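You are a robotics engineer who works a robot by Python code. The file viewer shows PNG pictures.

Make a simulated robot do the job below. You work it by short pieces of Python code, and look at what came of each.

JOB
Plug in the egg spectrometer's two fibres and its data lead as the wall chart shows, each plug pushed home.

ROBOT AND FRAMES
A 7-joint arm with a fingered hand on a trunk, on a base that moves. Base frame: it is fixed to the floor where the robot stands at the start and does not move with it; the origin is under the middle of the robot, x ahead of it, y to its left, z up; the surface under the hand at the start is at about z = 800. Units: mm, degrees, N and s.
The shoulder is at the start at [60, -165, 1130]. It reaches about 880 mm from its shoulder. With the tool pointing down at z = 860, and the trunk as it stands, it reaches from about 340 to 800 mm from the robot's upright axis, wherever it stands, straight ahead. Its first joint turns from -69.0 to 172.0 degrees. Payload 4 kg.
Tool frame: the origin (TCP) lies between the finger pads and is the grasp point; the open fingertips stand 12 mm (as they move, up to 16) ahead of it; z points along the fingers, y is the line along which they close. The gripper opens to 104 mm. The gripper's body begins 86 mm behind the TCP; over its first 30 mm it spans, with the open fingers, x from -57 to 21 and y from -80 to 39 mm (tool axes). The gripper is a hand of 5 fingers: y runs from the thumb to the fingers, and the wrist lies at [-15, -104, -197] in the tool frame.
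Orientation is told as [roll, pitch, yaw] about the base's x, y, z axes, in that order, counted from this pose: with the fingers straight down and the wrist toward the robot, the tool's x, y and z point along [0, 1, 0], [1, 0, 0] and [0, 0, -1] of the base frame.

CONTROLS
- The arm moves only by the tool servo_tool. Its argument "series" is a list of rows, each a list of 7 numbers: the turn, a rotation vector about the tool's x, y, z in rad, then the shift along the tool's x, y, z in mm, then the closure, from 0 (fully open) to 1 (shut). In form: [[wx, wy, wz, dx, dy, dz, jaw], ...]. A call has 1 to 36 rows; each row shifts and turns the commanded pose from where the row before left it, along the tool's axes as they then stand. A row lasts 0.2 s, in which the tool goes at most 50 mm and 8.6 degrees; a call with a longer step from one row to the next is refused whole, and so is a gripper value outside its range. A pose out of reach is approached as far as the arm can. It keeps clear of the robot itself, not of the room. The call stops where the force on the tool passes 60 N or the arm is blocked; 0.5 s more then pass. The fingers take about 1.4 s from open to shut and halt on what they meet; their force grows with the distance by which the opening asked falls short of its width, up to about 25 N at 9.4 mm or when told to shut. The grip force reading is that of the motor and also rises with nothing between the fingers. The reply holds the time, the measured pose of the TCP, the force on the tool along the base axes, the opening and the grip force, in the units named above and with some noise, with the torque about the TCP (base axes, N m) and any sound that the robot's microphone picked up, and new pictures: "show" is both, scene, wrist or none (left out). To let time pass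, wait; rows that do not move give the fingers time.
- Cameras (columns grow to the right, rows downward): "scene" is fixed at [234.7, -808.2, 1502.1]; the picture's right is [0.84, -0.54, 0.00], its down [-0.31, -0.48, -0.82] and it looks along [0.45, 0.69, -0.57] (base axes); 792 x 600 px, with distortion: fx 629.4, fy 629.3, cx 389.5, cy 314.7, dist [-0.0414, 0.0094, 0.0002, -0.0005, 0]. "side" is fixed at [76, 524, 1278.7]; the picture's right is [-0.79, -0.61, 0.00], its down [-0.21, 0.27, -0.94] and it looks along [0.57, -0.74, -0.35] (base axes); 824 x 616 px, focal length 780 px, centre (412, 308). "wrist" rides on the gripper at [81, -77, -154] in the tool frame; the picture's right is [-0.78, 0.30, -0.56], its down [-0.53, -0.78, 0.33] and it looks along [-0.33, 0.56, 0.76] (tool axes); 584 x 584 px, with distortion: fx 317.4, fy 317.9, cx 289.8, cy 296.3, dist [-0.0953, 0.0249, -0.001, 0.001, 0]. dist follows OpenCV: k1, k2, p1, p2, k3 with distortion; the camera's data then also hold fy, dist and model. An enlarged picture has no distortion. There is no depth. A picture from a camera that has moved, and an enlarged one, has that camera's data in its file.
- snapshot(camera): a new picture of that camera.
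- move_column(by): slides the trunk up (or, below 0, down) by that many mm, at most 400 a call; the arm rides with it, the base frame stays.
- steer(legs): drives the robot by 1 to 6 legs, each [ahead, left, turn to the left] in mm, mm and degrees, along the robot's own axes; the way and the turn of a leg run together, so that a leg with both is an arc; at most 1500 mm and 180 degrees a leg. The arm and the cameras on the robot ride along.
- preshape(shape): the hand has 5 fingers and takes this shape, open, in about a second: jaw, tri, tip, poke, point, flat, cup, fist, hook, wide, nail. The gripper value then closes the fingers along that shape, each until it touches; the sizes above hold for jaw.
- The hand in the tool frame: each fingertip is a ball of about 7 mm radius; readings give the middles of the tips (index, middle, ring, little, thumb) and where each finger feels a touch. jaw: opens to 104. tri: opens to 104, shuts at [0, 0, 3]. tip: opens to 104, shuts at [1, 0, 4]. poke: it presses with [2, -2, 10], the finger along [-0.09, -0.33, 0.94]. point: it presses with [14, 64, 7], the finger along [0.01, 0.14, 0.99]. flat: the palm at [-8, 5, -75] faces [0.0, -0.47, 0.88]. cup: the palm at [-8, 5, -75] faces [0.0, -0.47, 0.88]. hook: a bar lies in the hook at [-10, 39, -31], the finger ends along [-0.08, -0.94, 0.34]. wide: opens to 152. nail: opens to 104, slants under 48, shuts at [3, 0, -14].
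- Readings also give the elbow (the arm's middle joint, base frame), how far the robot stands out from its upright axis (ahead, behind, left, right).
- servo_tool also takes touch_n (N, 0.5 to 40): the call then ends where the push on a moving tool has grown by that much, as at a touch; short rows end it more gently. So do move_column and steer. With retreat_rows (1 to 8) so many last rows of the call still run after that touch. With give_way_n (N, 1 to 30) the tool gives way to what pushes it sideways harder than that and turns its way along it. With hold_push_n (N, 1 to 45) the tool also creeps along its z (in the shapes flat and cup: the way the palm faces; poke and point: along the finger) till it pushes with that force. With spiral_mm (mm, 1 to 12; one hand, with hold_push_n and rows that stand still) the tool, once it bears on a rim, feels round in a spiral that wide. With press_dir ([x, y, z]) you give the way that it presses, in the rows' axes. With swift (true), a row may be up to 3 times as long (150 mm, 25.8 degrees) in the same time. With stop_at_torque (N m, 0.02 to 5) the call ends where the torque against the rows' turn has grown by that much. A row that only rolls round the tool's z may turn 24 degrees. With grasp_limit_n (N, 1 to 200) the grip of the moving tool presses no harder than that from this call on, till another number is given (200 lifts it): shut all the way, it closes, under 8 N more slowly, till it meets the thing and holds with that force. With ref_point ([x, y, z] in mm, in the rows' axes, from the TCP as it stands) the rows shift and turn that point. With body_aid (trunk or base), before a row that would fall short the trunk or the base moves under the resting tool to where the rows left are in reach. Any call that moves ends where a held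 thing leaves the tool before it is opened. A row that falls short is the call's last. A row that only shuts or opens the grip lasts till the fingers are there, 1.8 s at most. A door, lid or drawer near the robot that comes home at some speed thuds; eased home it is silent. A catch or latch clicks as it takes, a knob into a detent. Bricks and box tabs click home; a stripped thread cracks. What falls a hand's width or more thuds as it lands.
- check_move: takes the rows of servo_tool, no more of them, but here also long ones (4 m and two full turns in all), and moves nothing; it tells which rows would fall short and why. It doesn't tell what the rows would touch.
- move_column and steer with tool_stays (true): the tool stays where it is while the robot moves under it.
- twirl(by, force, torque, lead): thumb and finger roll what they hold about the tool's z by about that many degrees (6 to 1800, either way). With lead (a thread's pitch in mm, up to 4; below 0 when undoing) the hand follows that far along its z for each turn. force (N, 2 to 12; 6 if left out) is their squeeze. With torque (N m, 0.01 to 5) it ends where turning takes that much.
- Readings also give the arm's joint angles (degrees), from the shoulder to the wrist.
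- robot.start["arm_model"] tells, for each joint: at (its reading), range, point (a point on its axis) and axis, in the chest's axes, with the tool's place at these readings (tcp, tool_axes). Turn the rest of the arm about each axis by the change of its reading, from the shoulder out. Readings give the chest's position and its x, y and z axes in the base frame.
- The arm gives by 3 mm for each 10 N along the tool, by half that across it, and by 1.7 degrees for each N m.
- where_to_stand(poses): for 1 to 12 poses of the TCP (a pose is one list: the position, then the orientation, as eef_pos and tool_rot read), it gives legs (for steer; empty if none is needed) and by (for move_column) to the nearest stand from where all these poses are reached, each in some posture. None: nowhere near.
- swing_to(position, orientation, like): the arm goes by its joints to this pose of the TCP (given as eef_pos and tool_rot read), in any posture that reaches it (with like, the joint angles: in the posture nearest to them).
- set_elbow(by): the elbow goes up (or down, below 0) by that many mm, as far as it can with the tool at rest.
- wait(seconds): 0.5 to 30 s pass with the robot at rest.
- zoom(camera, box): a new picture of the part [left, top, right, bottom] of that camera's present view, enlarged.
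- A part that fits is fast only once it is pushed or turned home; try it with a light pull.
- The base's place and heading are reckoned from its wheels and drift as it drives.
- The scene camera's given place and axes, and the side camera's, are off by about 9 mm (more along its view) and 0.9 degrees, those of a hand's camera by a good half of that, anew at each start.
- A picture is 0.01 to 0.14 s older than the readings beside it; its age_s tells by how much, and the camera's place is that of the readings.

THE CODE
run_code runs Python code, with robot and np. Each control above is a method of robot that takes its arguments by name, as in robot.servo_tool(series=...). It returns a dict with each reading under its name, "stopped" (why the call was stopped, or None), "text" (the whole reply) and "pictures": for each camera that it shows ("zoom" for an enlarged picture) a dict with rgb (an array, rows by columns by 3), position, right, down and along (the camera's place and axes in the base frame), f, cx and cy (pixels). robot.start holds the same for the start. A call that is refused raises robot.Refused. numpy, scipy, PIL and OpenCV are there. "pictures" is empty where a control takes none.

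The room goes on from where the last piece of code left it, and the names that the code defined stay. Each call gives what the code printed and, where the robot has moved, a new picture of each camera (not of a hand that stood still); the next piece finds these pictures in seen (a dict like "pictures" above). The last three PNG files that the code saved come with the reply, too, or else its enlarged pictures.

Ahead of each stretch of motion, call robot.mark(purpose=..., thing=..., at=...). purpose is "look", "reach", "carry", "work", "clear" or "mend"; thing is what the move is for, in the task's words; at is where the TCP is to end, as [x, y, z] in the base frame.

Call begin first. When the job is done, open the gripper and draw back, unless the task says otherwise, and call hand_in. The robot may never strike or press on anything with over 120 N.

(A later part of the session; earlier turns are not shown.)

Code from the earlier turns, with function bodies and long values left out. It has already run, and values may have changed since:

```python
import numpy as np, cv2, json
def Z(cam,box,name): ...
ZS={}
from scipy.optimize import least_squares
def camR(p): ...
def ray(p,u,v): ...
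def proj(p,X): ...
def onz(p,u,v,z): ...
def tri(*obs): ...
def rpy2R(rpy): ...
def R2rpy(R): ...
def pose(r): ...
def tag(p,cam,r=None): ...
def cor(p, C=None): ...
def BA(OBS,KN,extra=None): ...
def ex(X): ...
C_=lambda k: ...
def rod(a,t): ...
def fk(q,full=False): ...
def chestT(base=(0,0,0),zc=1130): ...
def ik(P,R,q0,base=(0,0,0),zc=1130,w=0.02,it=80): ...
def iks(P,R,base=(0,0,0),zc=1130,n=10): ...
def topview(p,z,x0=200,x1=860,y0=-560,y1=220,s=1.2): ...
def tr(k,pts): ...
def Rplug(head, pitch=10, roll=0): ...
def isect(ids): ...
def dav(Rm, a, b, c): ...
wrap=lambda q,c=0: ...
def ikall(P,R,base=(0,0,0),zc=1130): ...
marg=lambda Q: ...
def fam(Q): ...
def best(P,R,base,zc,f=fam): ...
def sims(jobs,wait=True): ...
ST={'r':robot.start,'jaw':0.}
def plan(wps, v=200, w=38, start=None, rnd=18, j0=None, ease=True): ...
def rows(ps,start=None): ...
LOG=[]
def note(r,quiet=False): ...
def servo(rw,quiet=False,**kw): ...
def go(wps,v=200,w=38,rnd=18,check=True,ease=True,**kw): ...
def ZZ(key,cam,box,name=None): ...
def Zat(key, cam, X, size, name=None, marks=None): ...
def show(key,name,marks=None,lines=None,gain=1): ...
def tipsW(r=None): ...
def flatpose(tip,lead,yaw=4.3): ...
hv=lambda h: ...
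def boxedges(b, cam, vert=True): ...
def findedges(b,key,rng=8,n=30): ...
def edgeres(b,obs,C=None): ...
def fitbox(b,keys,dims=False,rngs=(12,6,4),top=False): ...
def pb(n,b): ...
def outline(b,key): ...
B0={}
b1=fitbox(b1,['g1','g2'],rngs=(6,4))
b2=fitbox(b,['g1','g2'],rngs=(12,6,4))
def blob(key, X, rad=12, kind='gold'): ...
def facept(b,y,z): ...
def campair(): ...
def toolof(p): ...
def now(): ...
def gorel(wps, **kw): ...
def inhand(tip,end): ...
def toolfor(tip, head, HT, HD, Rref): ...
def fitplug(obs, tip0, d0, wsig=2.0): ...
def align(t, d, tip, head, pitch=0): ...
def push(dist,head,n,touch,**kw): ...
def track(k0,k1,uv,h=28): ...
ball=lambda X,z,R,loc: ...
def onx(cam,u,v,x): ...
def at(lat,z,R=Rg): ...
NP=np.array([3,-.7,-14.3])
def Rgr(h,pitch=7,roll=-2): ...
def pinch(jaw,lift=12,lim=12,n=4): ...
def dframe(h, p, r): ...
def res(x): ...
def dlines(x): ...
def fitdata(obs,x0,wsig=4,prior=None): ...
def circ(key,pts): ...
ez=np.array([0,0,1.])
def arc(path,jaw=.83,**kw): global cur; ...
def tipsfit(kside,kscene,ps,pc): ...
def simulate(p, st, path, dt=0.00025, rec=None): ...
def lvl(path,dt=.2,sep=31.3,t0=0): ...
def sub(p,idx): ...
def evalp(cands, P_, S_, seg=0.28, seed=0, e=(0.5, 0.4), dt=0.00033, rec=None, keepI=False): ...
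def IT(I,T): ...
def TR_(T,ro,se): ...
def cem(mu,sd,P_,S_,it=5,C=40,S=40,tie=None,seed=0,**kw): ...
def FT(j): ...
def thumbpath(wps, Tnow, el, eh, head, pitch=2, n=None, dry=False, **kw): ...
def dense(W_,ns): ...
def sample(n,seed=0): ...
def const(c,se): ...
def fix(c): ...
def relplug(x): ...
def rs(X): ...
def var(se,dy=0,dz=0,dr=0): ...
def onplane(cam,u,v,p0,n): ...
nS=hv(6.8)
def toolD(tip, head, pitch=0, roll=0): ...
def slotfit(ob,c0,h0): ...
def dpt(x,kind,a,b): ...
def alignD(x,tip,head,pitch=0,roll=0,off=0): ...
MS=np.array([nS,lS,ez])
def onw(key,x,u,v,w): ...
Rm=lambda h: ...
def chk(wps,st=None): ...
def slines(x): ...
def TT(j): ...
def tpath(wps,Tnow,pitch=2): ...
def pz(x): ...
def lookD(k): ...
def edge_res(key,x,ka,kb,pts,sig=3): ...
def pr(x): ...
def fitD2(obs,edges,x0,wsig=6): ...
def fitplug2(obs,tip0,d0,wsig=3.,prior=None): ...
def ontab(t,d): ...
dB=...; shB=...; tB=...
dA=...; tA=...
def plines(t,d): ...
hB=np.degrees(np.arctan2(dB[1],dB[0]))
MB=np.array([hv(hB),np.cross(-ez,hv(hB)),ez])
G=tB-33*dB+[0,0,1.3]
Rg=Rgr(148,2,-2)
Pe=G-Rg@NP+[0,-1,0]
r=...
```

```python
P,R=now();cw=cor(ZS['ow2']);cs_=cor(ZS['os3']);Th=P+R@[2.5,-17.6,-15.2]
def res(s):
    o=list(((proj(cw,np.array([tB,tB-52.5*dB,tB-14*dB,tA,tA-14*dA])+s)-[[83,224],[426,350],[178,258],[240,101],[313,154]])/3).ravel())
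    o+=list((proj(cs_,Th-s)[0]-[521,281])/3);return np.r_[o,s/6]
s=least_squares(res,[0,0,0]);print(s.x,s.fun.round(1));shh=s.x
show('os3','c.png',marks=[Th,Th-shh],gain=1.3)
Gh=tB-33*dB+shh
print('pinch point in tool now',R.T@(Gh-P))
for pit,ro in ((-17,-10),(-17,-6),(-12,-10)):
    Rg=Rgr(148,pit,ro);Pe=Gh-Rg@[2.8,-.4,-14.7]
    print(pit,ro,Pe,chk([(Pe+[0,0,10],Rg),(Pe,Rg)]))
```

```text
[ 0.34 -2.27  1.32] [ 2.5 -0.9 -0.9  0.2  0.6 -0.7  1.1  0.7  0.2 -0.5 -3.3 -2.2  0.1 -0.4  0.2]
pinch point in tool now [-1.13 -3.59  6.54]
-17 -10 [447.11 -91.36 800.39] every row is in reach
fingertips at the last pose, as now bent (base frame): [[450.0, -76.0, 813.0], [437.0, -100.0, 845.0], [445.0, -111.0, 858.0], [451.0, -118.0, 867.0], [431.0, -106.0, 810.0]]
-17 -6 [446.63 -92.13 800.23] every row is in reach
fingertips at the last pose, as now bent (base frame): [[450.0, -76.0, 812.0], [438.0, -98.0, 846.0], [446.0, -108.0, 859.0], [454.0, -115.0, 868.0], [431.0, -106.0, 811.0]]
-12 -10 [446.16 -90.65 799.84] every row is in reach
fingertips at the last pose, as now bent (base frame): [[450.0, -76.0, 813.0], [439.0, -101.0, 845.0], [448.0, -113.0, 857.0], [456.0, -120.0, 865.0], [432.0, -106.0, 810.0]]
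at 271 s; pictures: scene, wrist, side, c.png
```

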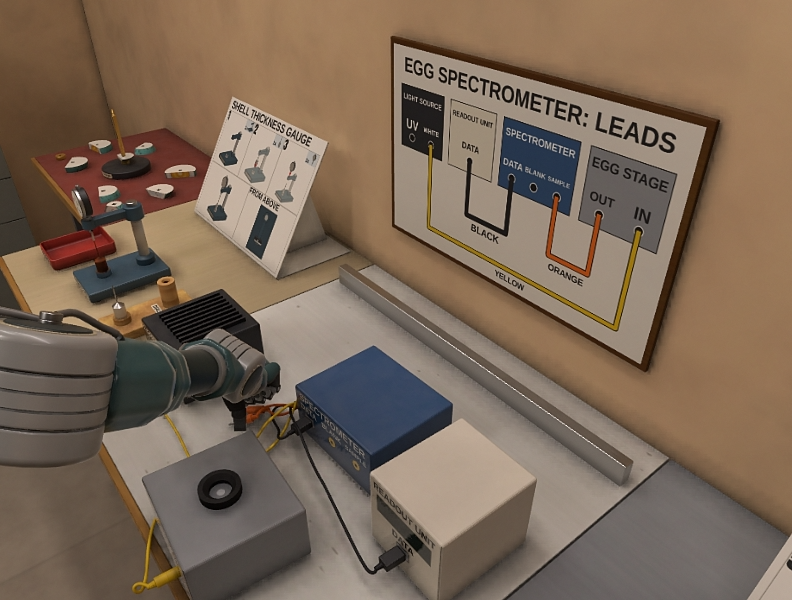

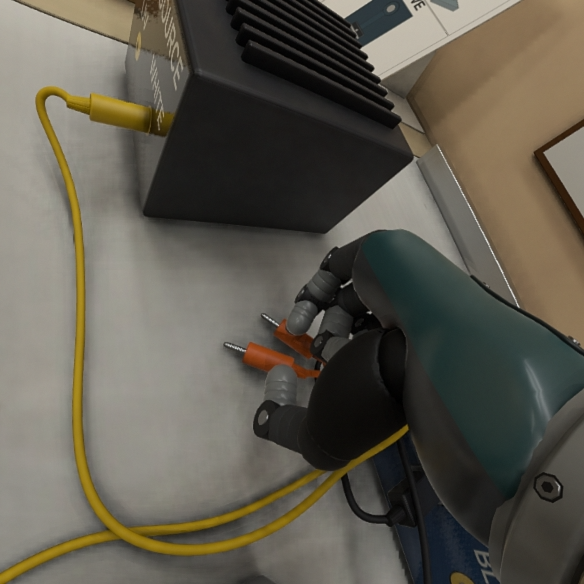

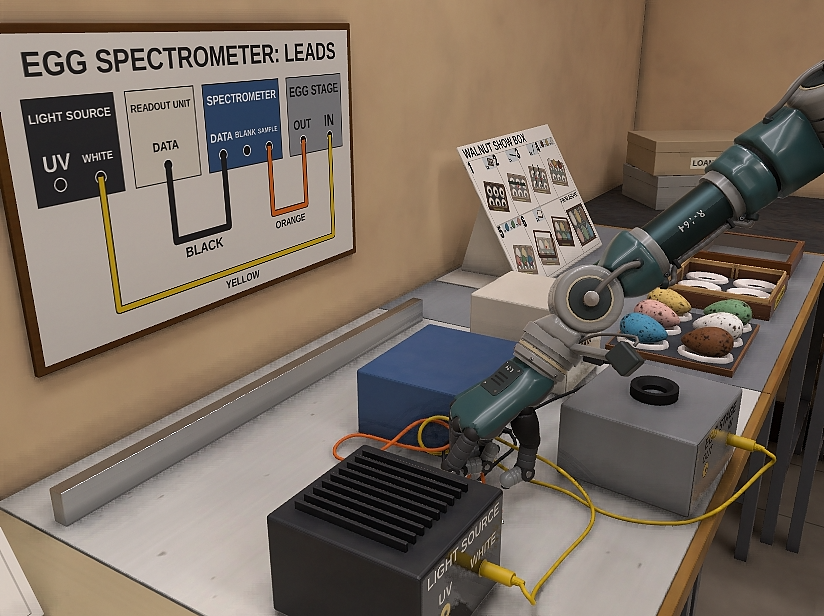

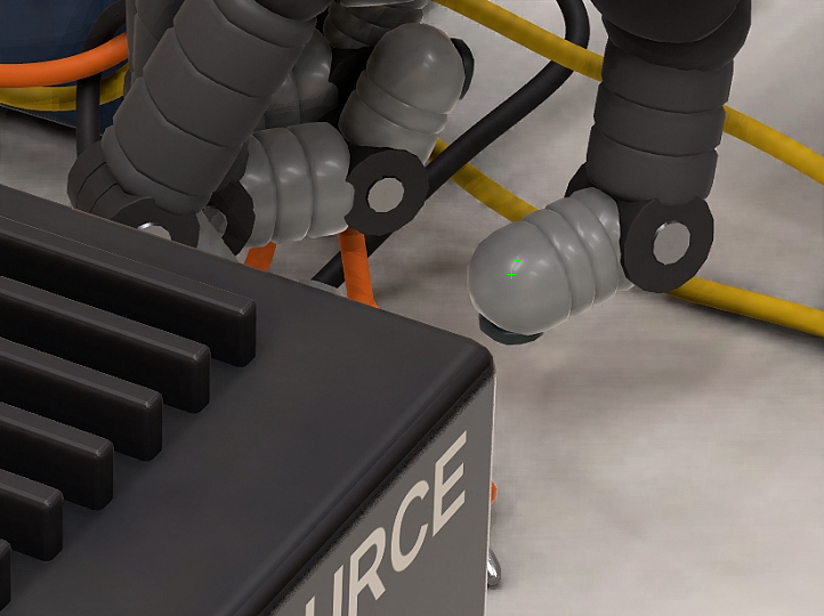

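```python
Rg=Rgr(148,-17,-9);Pe=Gh-Rg@[2.8,-.6,-14.6]
r=gorel([(Pe+[-1,0,12],Rgr(148,-13,-8),.81),(Pe,Rg,.81)],v=25,w=25,rnd=3,touch_n=2.5,extra=[[0,0,0,0,0,0,.81]]*2);print(r['fingertips'],now()[0],Pe)
Zat('ow3','wrist',G,130);show('ow3','a.png',gain=1.4,lines=[l+shh for l in plines(tB,dB)])
Zat('oc4','scene',G+[0,0,4],70);show('oc4','b.png',gain=1.2)
Zat('os4','side',G+[0,0,10],110);show('os4','c.png',gain=1.3)
```

```text
t 273.8 stop: stopped in row 9: the force on the tool changed by as much as was asked; the commanded pose now lies on the row's line, as far along as the tool got pos [446.0, -93.9, 800.2] rot [-16.9, -8.5, 57.7] F [0.2, -0.7, 0.5] open 19.4 grip 0.0 q [91.0, 32.2, -145.1, 95.2, -31.3, -21.1, 111.9] zc 1250.5
    mean force: [-0.43, 0.09, 2.21] | touch: [[1.8, 27.8, -8.0], -, -, -, -] | joints allow a turn about the tool's z of: [180.0, -280.0] | stopped in row 9: the force on the tool changed by as much as was asked; the commanded pose now lies on the row's line, as far along as the tool got
[[2.2, 17.2, -13.8], [-9.1, -4.1, -47.0], [-24.9, -7.0, -56.0], [-37.0, -8.1, -62.4], [1.9, -17.6, -15.2]] [446.61 -93.38 801.18] [447.06 -91.38 800.47]
at 274 s; pictures: scene, wrist, side, a.png, b.png, c.png
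```

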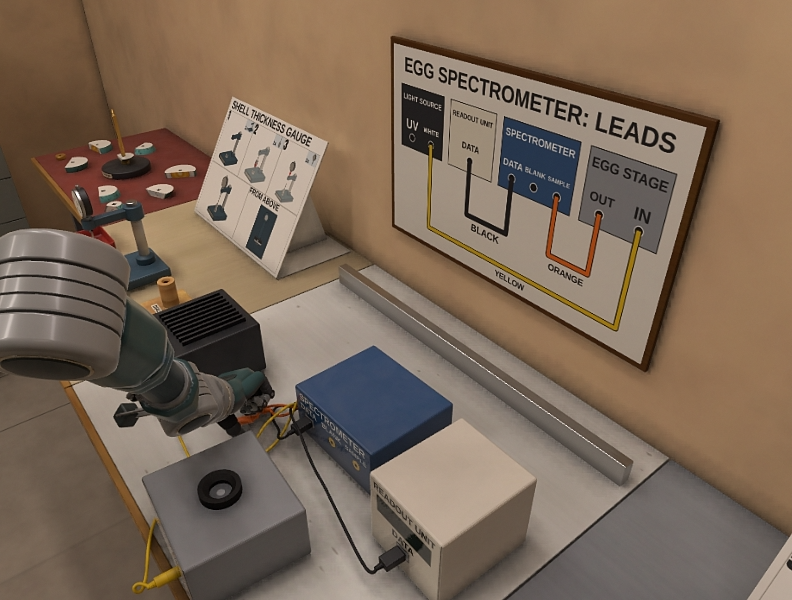

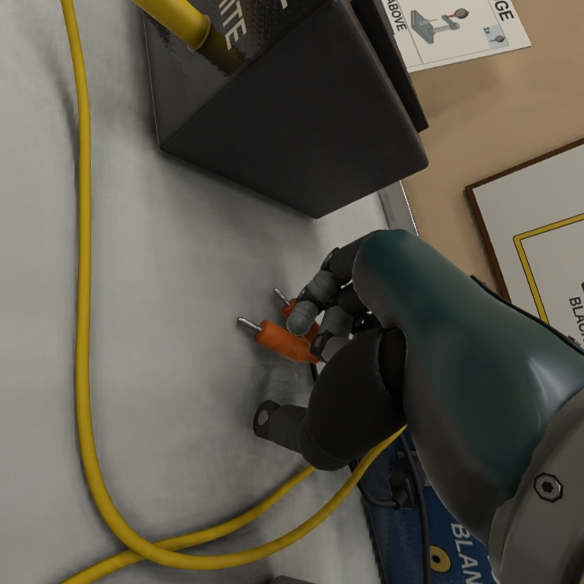

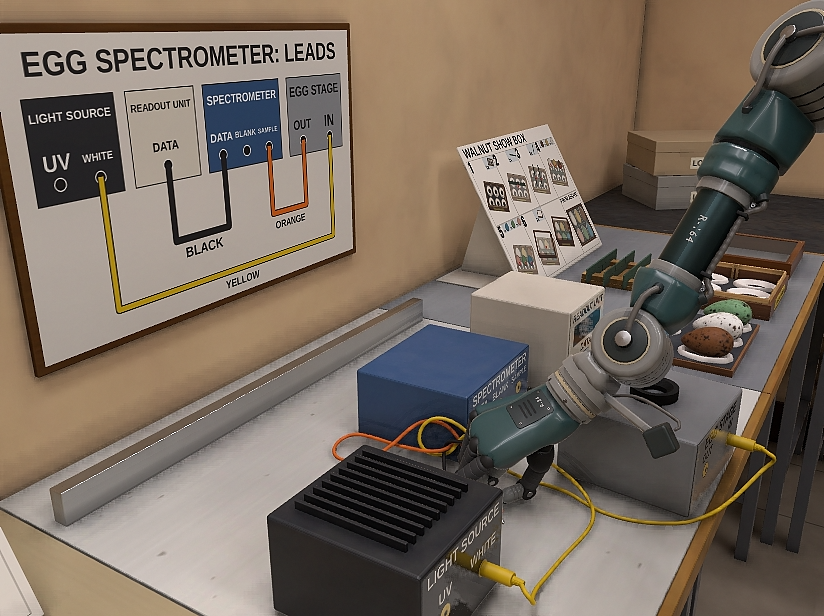

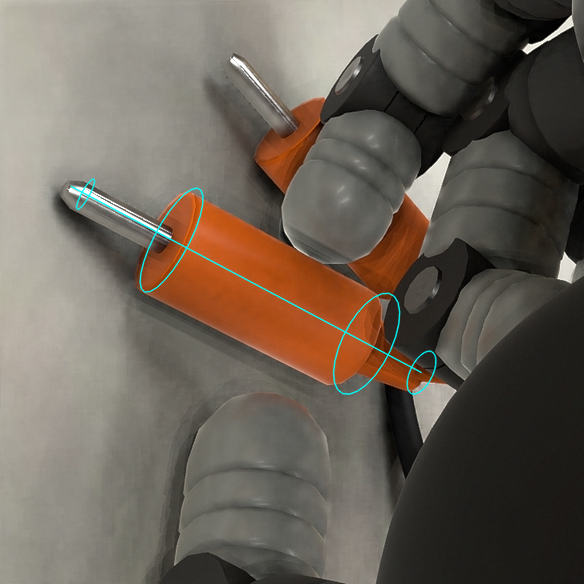

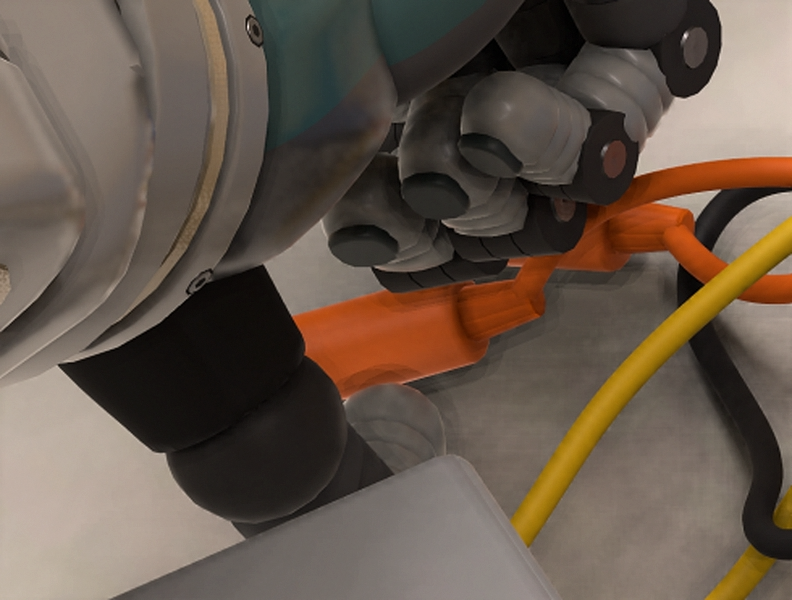

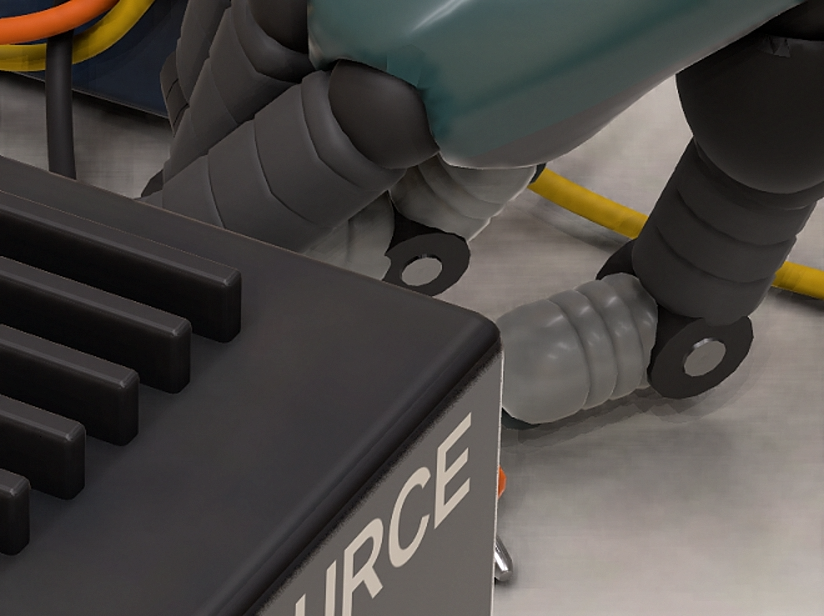

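```python
t2,d2,sh2=fitplug2([('ow3',0,63,188),('ow3',14,170,238),('ow3',52.5,425,376),('ow3',None,358,342),('oc4',43.5,474,322),('oc4',52.5,534,298),('oc4',None,330,358),('os4',0,506,580)],tB,dB,4,ontab)
P,R=now();print('axis pt in tool',R.T@(t2+sh2-33*d2-P),'dir',R.T@d2)
X,e=tri((cor(ZS['os4']),541,364),(cor(ZS['oc4']),393,432));print(X,e,'thumb by hand',P+R@[2,-17.6,-15.2]-sh2)
print('axis pt rel thumb (tool axes)',R.T@(t2-33*d2-X)+[2,-17.6,-15.2])
```

```text
tip [413.1  -70.93 800.13] head 147.2 pitch -20.0 +- [0.32 0.32 0.24] [0.71 0.9 ] wrist shift [-2.65 -3.    4.25] res [ 1.1 -1.  -1.   1.3 -0.5  0.2  0.4  0.1 -2.3 -0.7  1.3 -0.5  0.2 -0.6 -0.7 -0.7  1.1 -1.3]
axis pt in tool [  5.27  -0.99 -17.  ] dir [ 1.   -0.04  0.05]
[ 429.28 -104.41  811.11] [1.3, 1.3] thumb by hand [ 433.56 -103.5   808.19]
axis pt rel thumb (tool axes) [  3.23   1.6  -12.9 ]
at 274 s; pictures: none, as the robot has not moved
```

```python
r=servo([[0,0,0,0,0,0,1.]],grasp_limit_n=5);print(r['fingertips'][0],r['fingertips'][4])
ok=r['opening']>5.5
if ok:
    r=servo([[0,0,0,0,0,0,1.]]*1,grasp_limit_n=12);print(r['fingertips'][0],r['fingertips'][4])
    P,R=now()
    robot.mark(purpose='carry',thing='orange fibre plug, to the spectrometer SAMPLE socket',at=[480.,-289.,828.])
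    r=gorel([(P+[-3,-3,26],Rgr(152,-8,-5),1.)],v=40,w=25,check=True);print(r['fingertips'][0],r['fingertips'][4])
P,R=now();X=P+R@[8,-1,-14]
Zat('ow4','wrist',X,130);show('ow4','a.png',gain=1.4)
Zat('oc5','scene',X+[15,0,0],110);show('oc5','b.png',gain=1.2)
Zat('os5','side',X,110);show('os5','c.png',gain=1.3)
```

```text
t 275.8 stop: None pos [446.2, -94.4, 800.2] rot [-16.9, -8.5, 57.6] F [-0.8, 0.4, 2.1] open 9.7 grip 4.7 q [90.9, 32.4, -144.9, 95.1, -31.5, -21.0, 112.0] zc 1250.5
    mean force: [0.07, 0.21, 1.49] | touch: [[2.3, 6.3, -12.7], -, -, -, [2.7, -6.7, -15.3]] | joints allow a turn about the tool's z of: [180.0, -280.0]
[3.4, 11.0, -14.0] [3.0, -13.3, -16.5]
t 276.8 stop: None pos [446.1, -94.3, 800.3] rot [-16.9, -8.5, 57.7] F [0.4, 0.1, 1.6] open 7.7 grip 11.7 q [90.9, 32.4, -144.9, 95.2, -31.5, -21.0, 112.0] zc 1250.5
    mean force: [0.0, -0.23, 1.97] | touch: [[3.0, 5.2, -13.6], -, -, -, [3.2, -7.5, -14.8]] | joints allow a turn about the tool's z of: [180.0, -280.0]
[3.0, 10.7, -14.4] [3.8, -11.4, -16.4]
t 279.0 stop: None pos [443.0, -97.8, 825.8] rot [-8.2, -4.9, 61.9] F [0.3, -0.3, -0.3] open 7.7 grip 12.6 q [92.9, 35.9, -140.0, 92.0, -31.6, -1.7, 112.1] zc 1257.0
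    touch: [[2.9, 5.1, -12.8], -, -, -, [2.3, -6.8, -15.3]] | joints allow a turn about the tool's z of: [180.0, -290.0]
[3.0, 10.7, -14.4] [3.8, -11.4, -16.4]
at 279 s; pictures: scene, wrist, side, a.png, b.png, c.png
```

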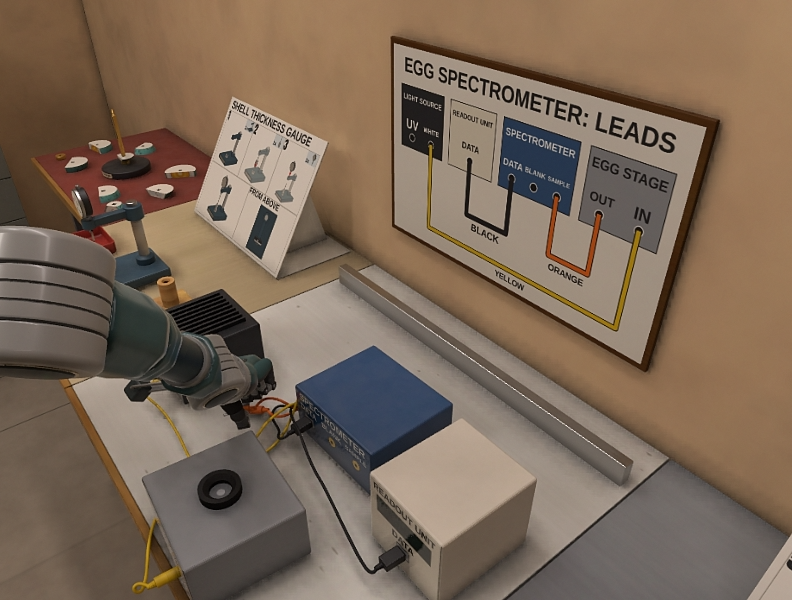

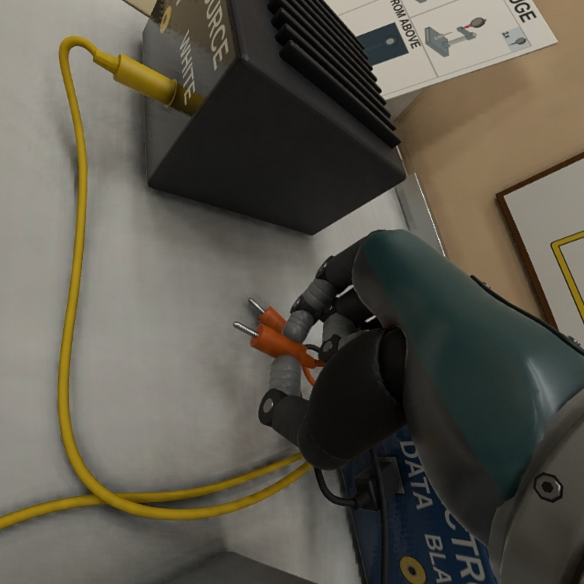

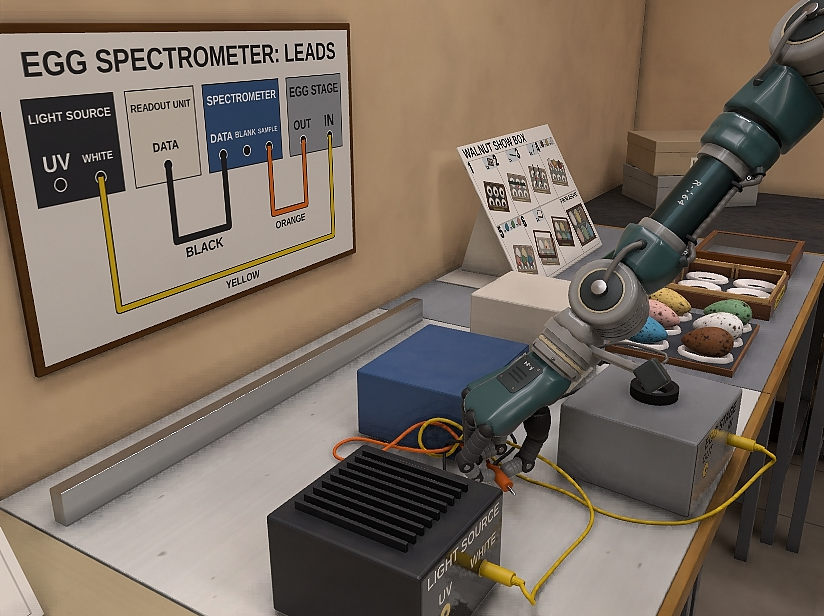

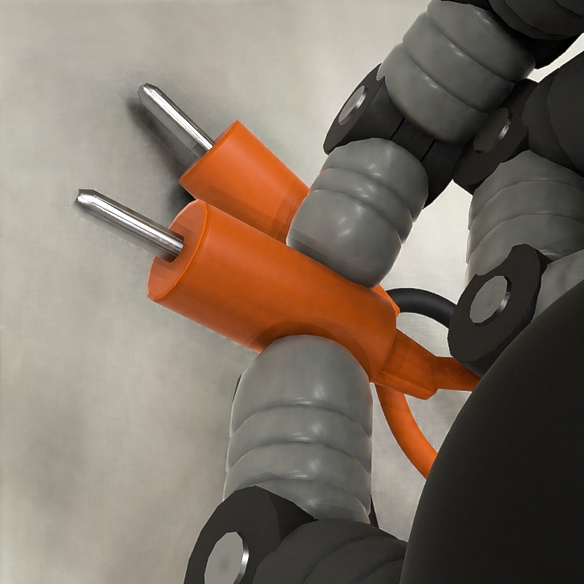

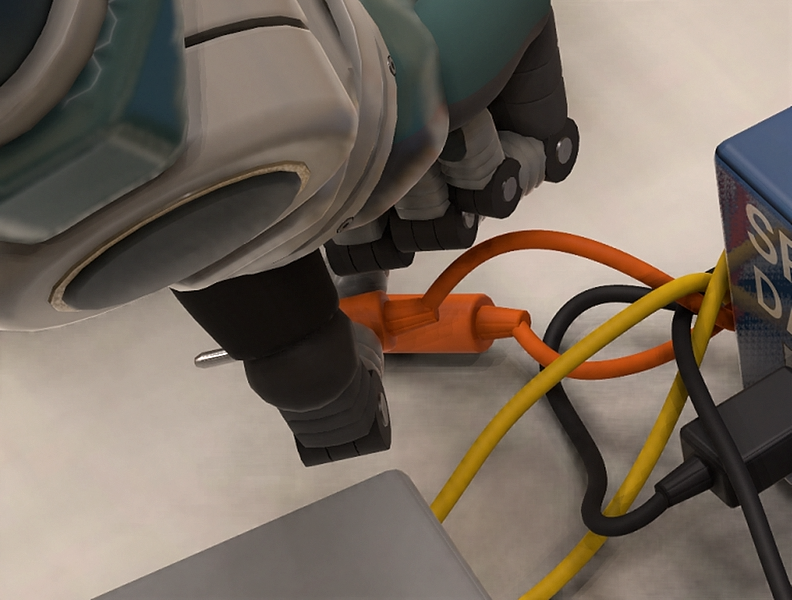

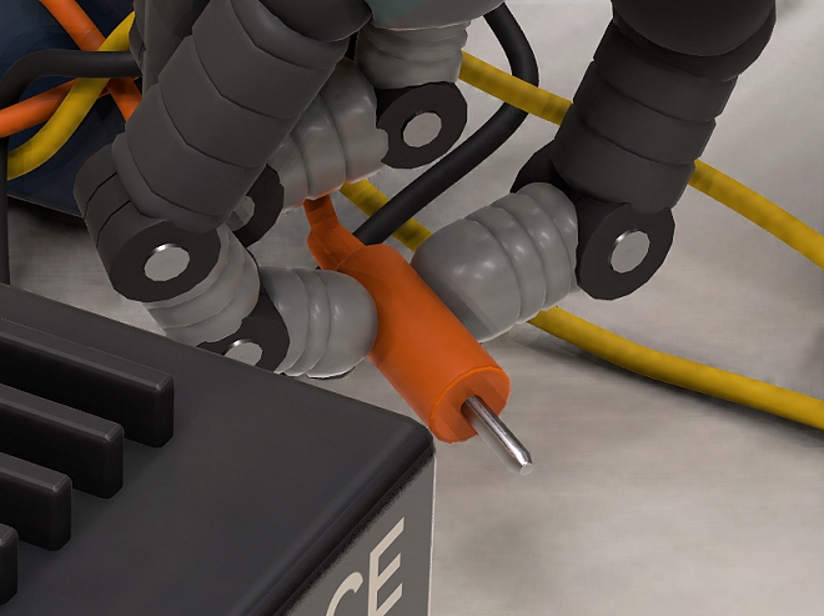

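```python
t3,d3,sh3=fitplug2([('ow4',0,76,197),('ow4',14,180,249),('ow4',52.5,438,376),('os5',0,528,470),('os5',14,470,404),('os5',52.5,322,247),('oc5',0,194,362),('oc5',52.5,432,309)],t2+[0,0,25],d2,5)
P,R=now();HT=R.T@(t3+sh3-P);HD=R.T@d3;print('in hand',HT,HD,R.T@(t3-P))
def at(np_,h,p,ro=-2):
    R_=Rgr(h,p,ro);return np.array(np_,float)-R_@NP,R_,1.
r=gorel([at([440,-104,868],175,2,-3),at([448,-140,900],220,12),at([464,-235,906],258,17)],v=80,w=36,rnd=10,check=True,grasp_limit_n=15,extra=[[0,0,0,0,0,0,1.]]*2);print(r['fingertips'][0],r['fingertips'][4])
P,R=now();X=P+R@[8,-1,-14]
Zat('ow5','wrist',X,130);show('ow5','a.png',gain=1.4)
Zat('oc6','scene',[490,-120,830],170);show('oc6','b.png',gain=1.2)
Zat('os6','side',[510,-150,850],240);show('os6','c.png',gain=1.3)
```

```text
tip [405.64 -79.83 832.5 ] head 155.8 pitch -8.2 +- [0.19 0.27 0.26] [0.31 0.4 ] wrist shift [-3.   -5.18  5.76] res [ 0.2 -0.7  0.6 -0.2 -1.   1.   0.9  0.   0.6  1.6 -2.  -2.1 -1.5  0.5  1.1  0.2 -0.6 -1.   1.2]
in hand [ 39.46  -7.1  -17.78] [ 1.   -0.08 -0.  ] [ 40.13  -1.63 -11.56]
t 284.0 stop: None pos [464.2, -235.5, 892.0] rot [16.8, -1.6, 167.7] F [-1.3, 0.4, -0.2] open 5.9 grip 14.8 q [77.1, 7.1, -118.5, 13.0, -66.0, 112.3, 22.0] zc 1256.7
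    mean force: [0.08, 0.11, -0.42] | touch: [[2.7, 4.7, -12.1], -, -, -, [1.6, -7.3, -13.8]] | joints allow a turn about the tool's z of: [120.0, -220.0]
[4.3, 8.7, -13.7] [2.1, -11.5, -16.2]
at 284 s; pictures: scene, wrist, side, a.png, b.png, c.png
```

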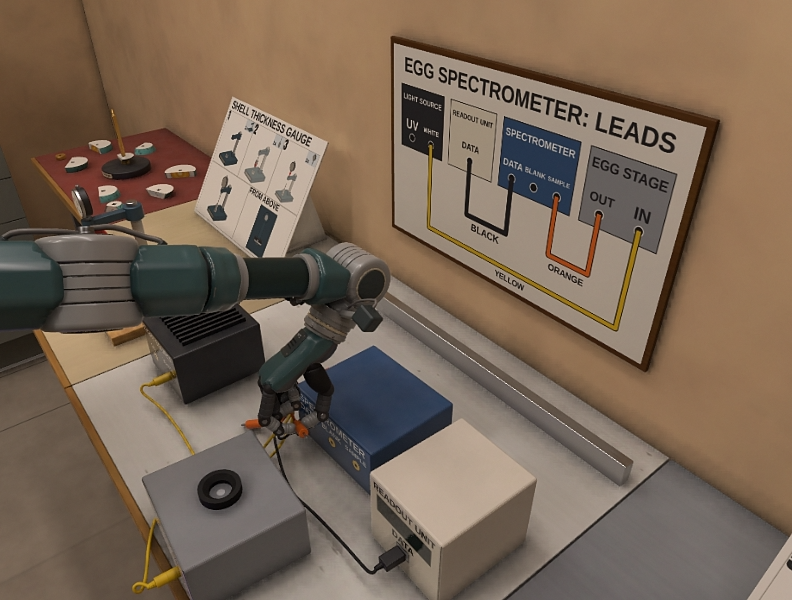

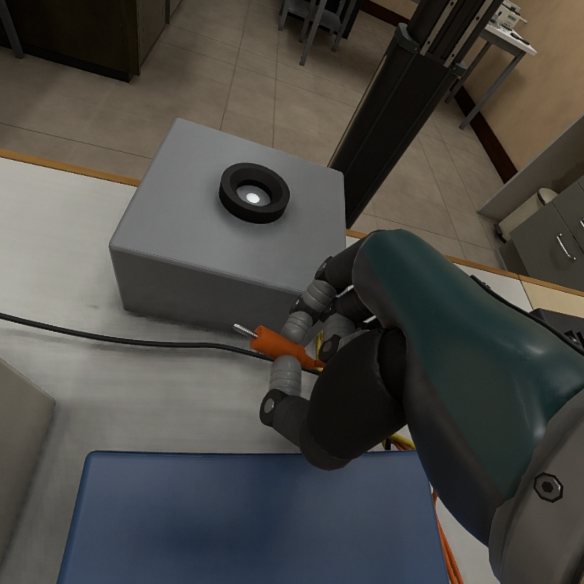

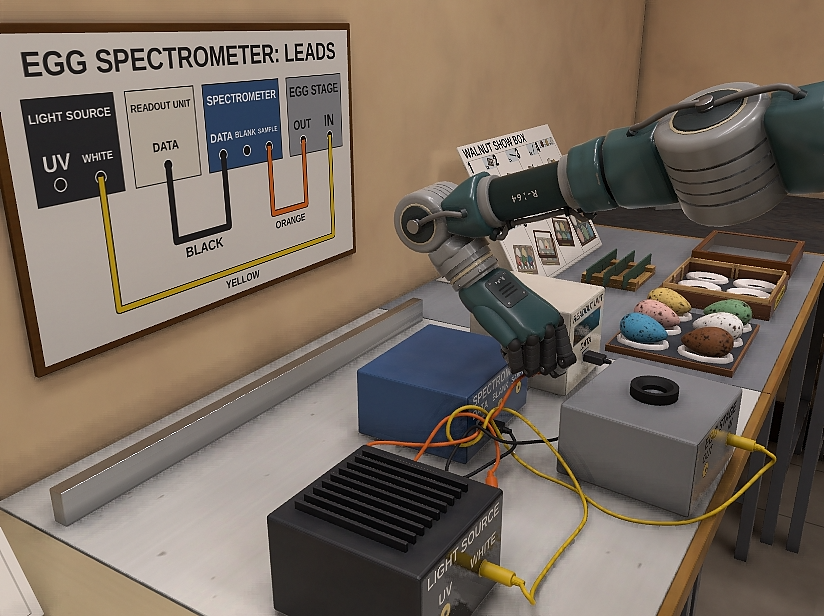

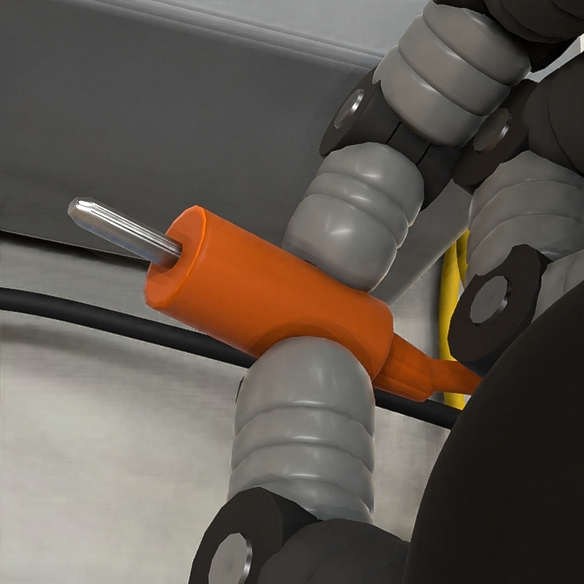

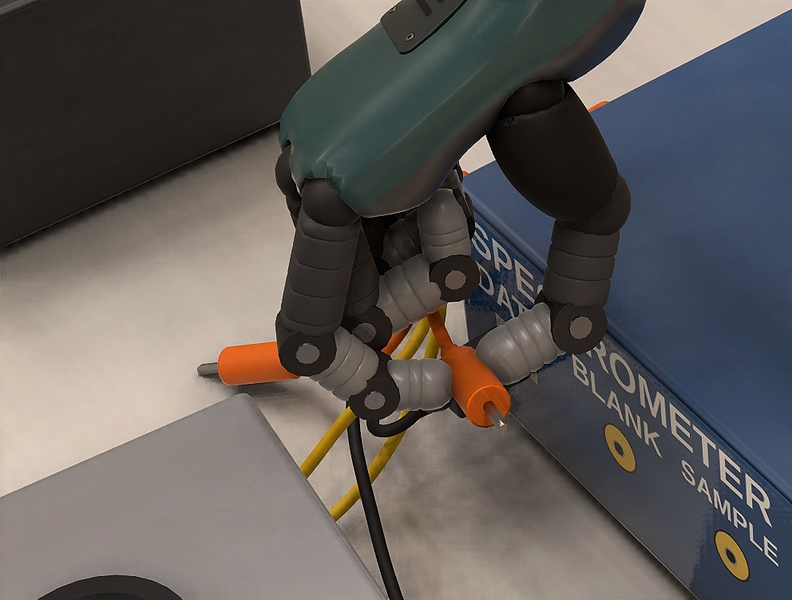

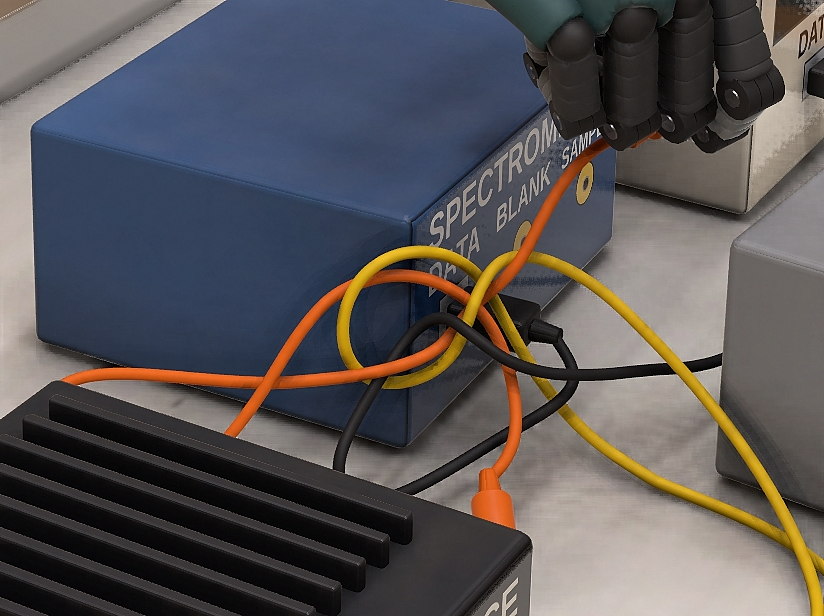

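```python
SAM=np.array([521.4,-284.4,841.4]);HTm=np.array([40.,-4.5,-15.])
Rs=Rgr(362.3,0.5,-2);Ptop=SAM-nS*7+[0,0,58]-Rs@HTm;print(Ptop,Ptop+Rs@NP)
r=gorel([at([467,-322,905],268,13),at([472,-316,903],315,5),(Ptop,Rs,1.)],v=80,w=38,rnd=10,check=True,extra=[[0,0,0,0,0,0,1.]]*2);print(r['fingertips'][0],r['fingertips'][4],now()[0])
def lookP(k,sz=(130,80,90)):
    P,R=now();X=P+R@[18,-3,-15]
    Zat(k+'w','wrist',X,sz[0]);show(k+'w','a.png',gain=1.4)
    Zat(k+'c','scene',X,sz[1]);show(k+'c','b.png',gain=1.3)
    Zat(k+'s','side',X,sz[2]);show(k+'s','c.png',gain=1.4)
lookP('p1',(130,130,170))
```

```text
[ 474.82 -291.86  884.22] [ 477.64 -290.54  898.51]
t 289.4 stop: None pos [472.1, -290.8, 884.9] rot [0.4, -2.1, -87.4] F [-0.4, 1.0, 0.0] open 5.1 grip 15.0 q [94.0, 34.3, -127.1, 81.7, -109.6, 84.6, -39.1] zc 1248.4
    mean force: [-0.08, 0.09, -0.11] | touch: [[6.7, 3.8, -11.0], -, -, -, [5.9, -8.3, -11.8]] | joints allow a turn about the tool's z of: [240.0, -100.0]
[6.6, 7.5, -13.9] [5.4, -13.7, -15.0] [ 472.85 -291.25  884.48]
at 290 s; pictures: scene, wrist, side, a.png, b.png, c.png
```

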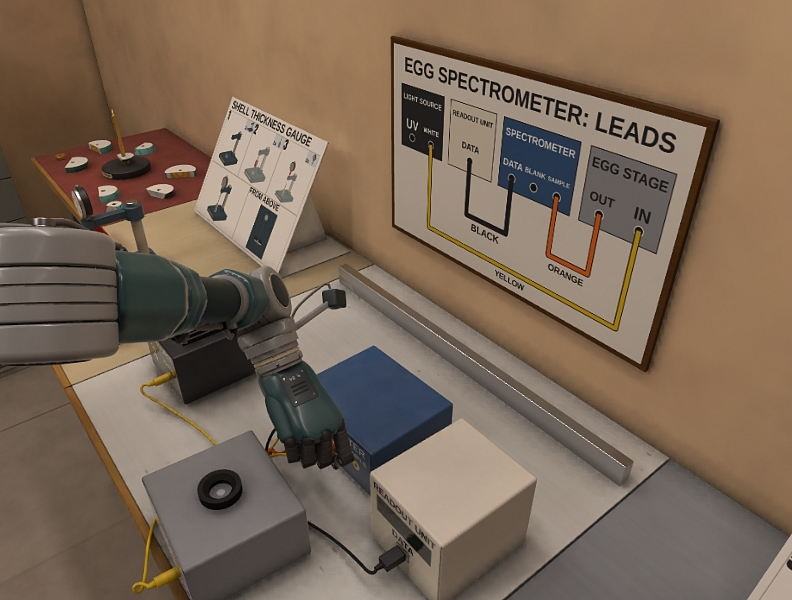

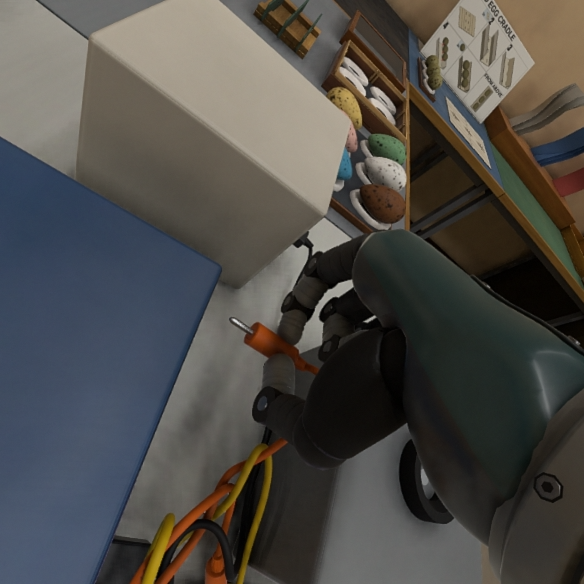

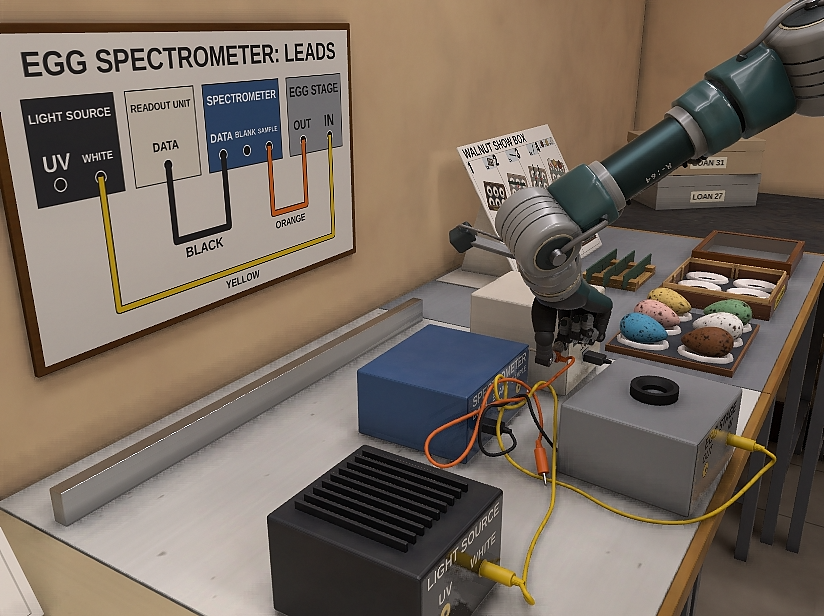

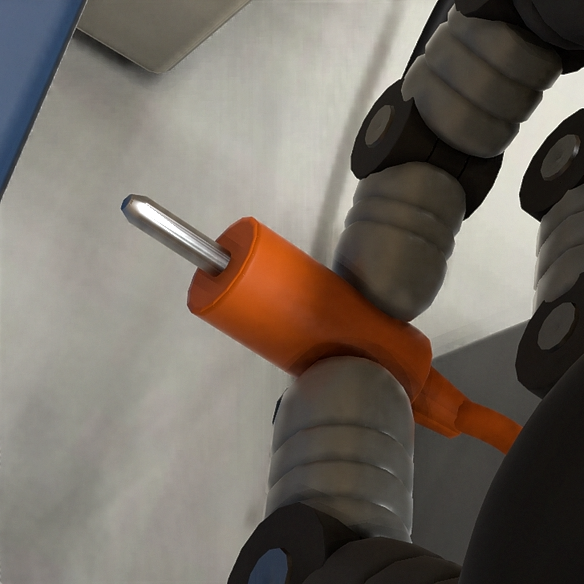

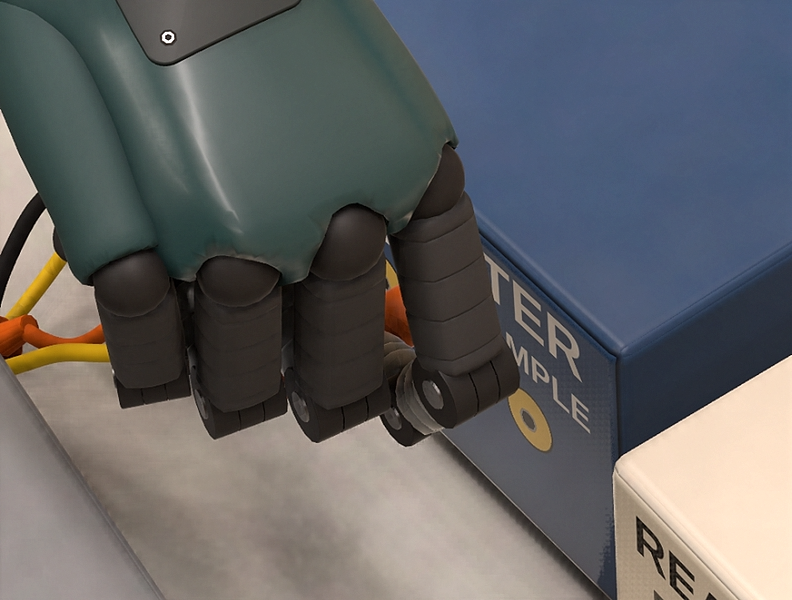

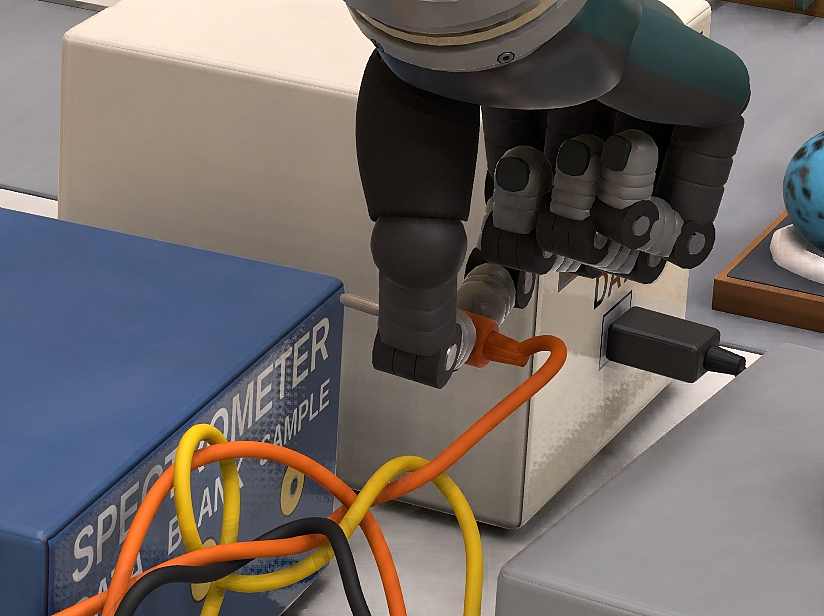

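```python
P,R=now();X=P+R@[18,-3,-15]
Zat('p2s','side',X,70);show('p2s','c.png',gain=1.5)
Zat('p2t','side',[460,-175,840],170);show('p2t','b.png',gain=1.5)
ZZ('p2w','wrist',[100,404,280,584]);show('p2w','a.png',gain=1.6)
print(robot.snapshot(camera='wrist').get('text'))
```

```text
taken
at 290 s; pictures: c.png, b.png, a.png
```

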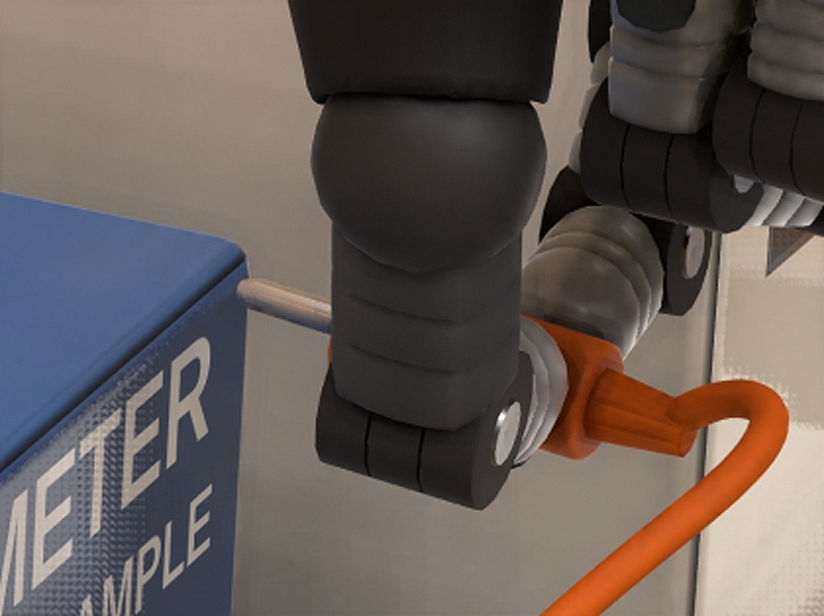

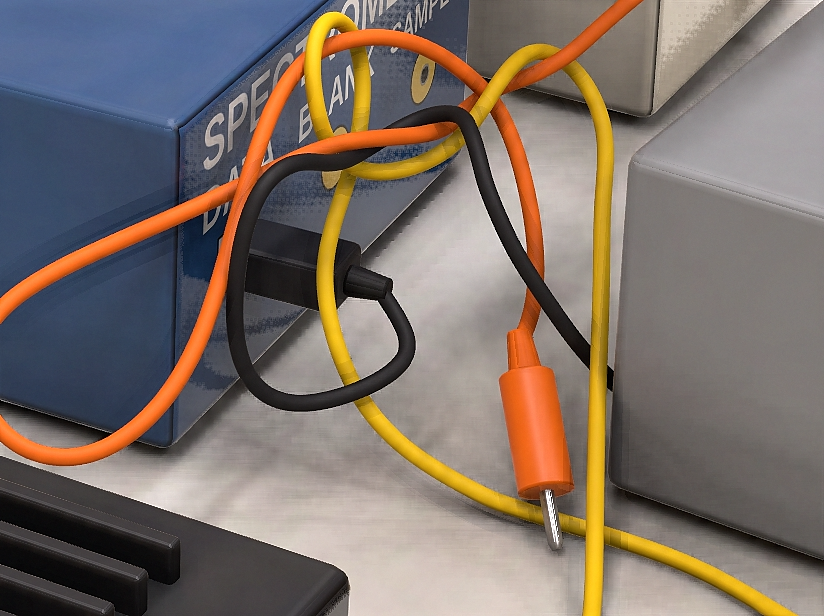

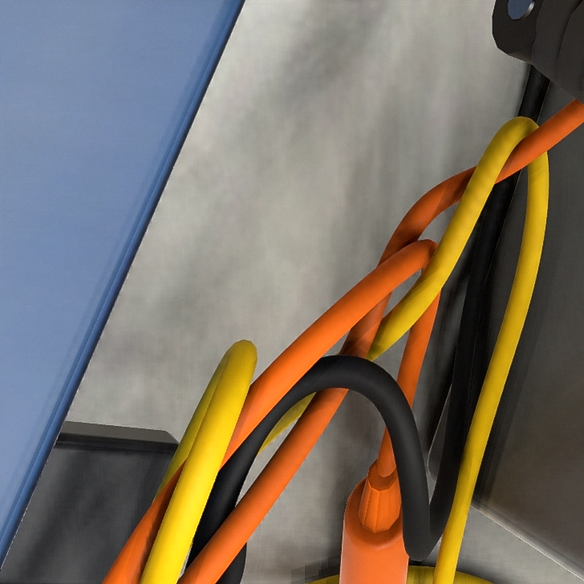

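```python
t4,d4,sh4=fitplug2([('p1w',0,124,203),('p1w',14,224,264),('p1w',52.5,462,420),('p2s',0,237,291),('p2s',52.5,686,428),('p2s',43.5,600,403),('p1c',None,397,310)],SAM+[-7,0,58],nS,5)
P,R=now();print('in hand',R.T@(t4+sh4-P),R.T@d4,'no shift',R.T@(t4-P),'rel SAMPLE',MS@(t4-SAM) if MS.shape==(3,3) else None)
tA2,dA2,_=fitplug2([('p2t',0,556,550),('p2t',14,546,487),('p2t',52.5,521,333),('p2w',52.5,380,470),('p2w',43.5,377,512),('p2w',None,375,580)],[435,-140,802],[0,.7,-.7],3)
X,e=tri((cor(ZS['p1s']),697,243),(cor(ZS['p1c']),121,385));print('little PIP',X,e,R.T@(X-P))
show('p1w','a.png',lines=outline(b1,'p1w')+[l+sh4 for l in plines(t4,d4)],gain=1.4)
r=robot.snapshot(camera='wrist');ZZ('p3w','wrist',[60,200,500,584]);show('p3w','b.png',lines=outline(b1,'p3w')+outline(b2,'p3w')+outline(B0['read'],'p3w'),gain=1.4)
show('p1c','c.png',lines=plines(t4,d4)+outline(b1,'p1c')+outline(b2,'p1c'),marks=[SAM],gain=1.3)
```

```text
tip [ 511.22 -285.51  897.63] head 1.6 pitch 2.6 +- [0.2  0.34 0.26] [0.46 0.42] wrist shift [2.73 0.88 1.17] res [ 0.9 -0.8 -0.6  0.4 -0.3  0.4 -1.4  0.2 -1.1 -0.4  2.4  0.2  0.1  0.5  0.2  0.2]
in hand [ 41.46  -4.25 -14.08] [ 1.    0.02 -0.04] no shift [ 38.68  -3.53 -12.9 ] rel SAMPLE [-10.24   0.11  56.23]
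tip [ 410.05 -154.63  805.22] head 131.5 pitch -35.2 +- [1.28 2.61 1.89] [0.88 1.49] wrist shift [ 4.    1.1  -0.77] res [-0.1 -1.6  0.1  0.9 -0.2  0.8  0.1  1.5  0.6 -1.4  0.4  1.3  0.4 -0.3]
little PIP [ 421.05 -301.36  929.91] [0.5, 0.5] [-51.89   9.35 -45.39]
at 290 s; pictures: a.png, b.png, c.png
```

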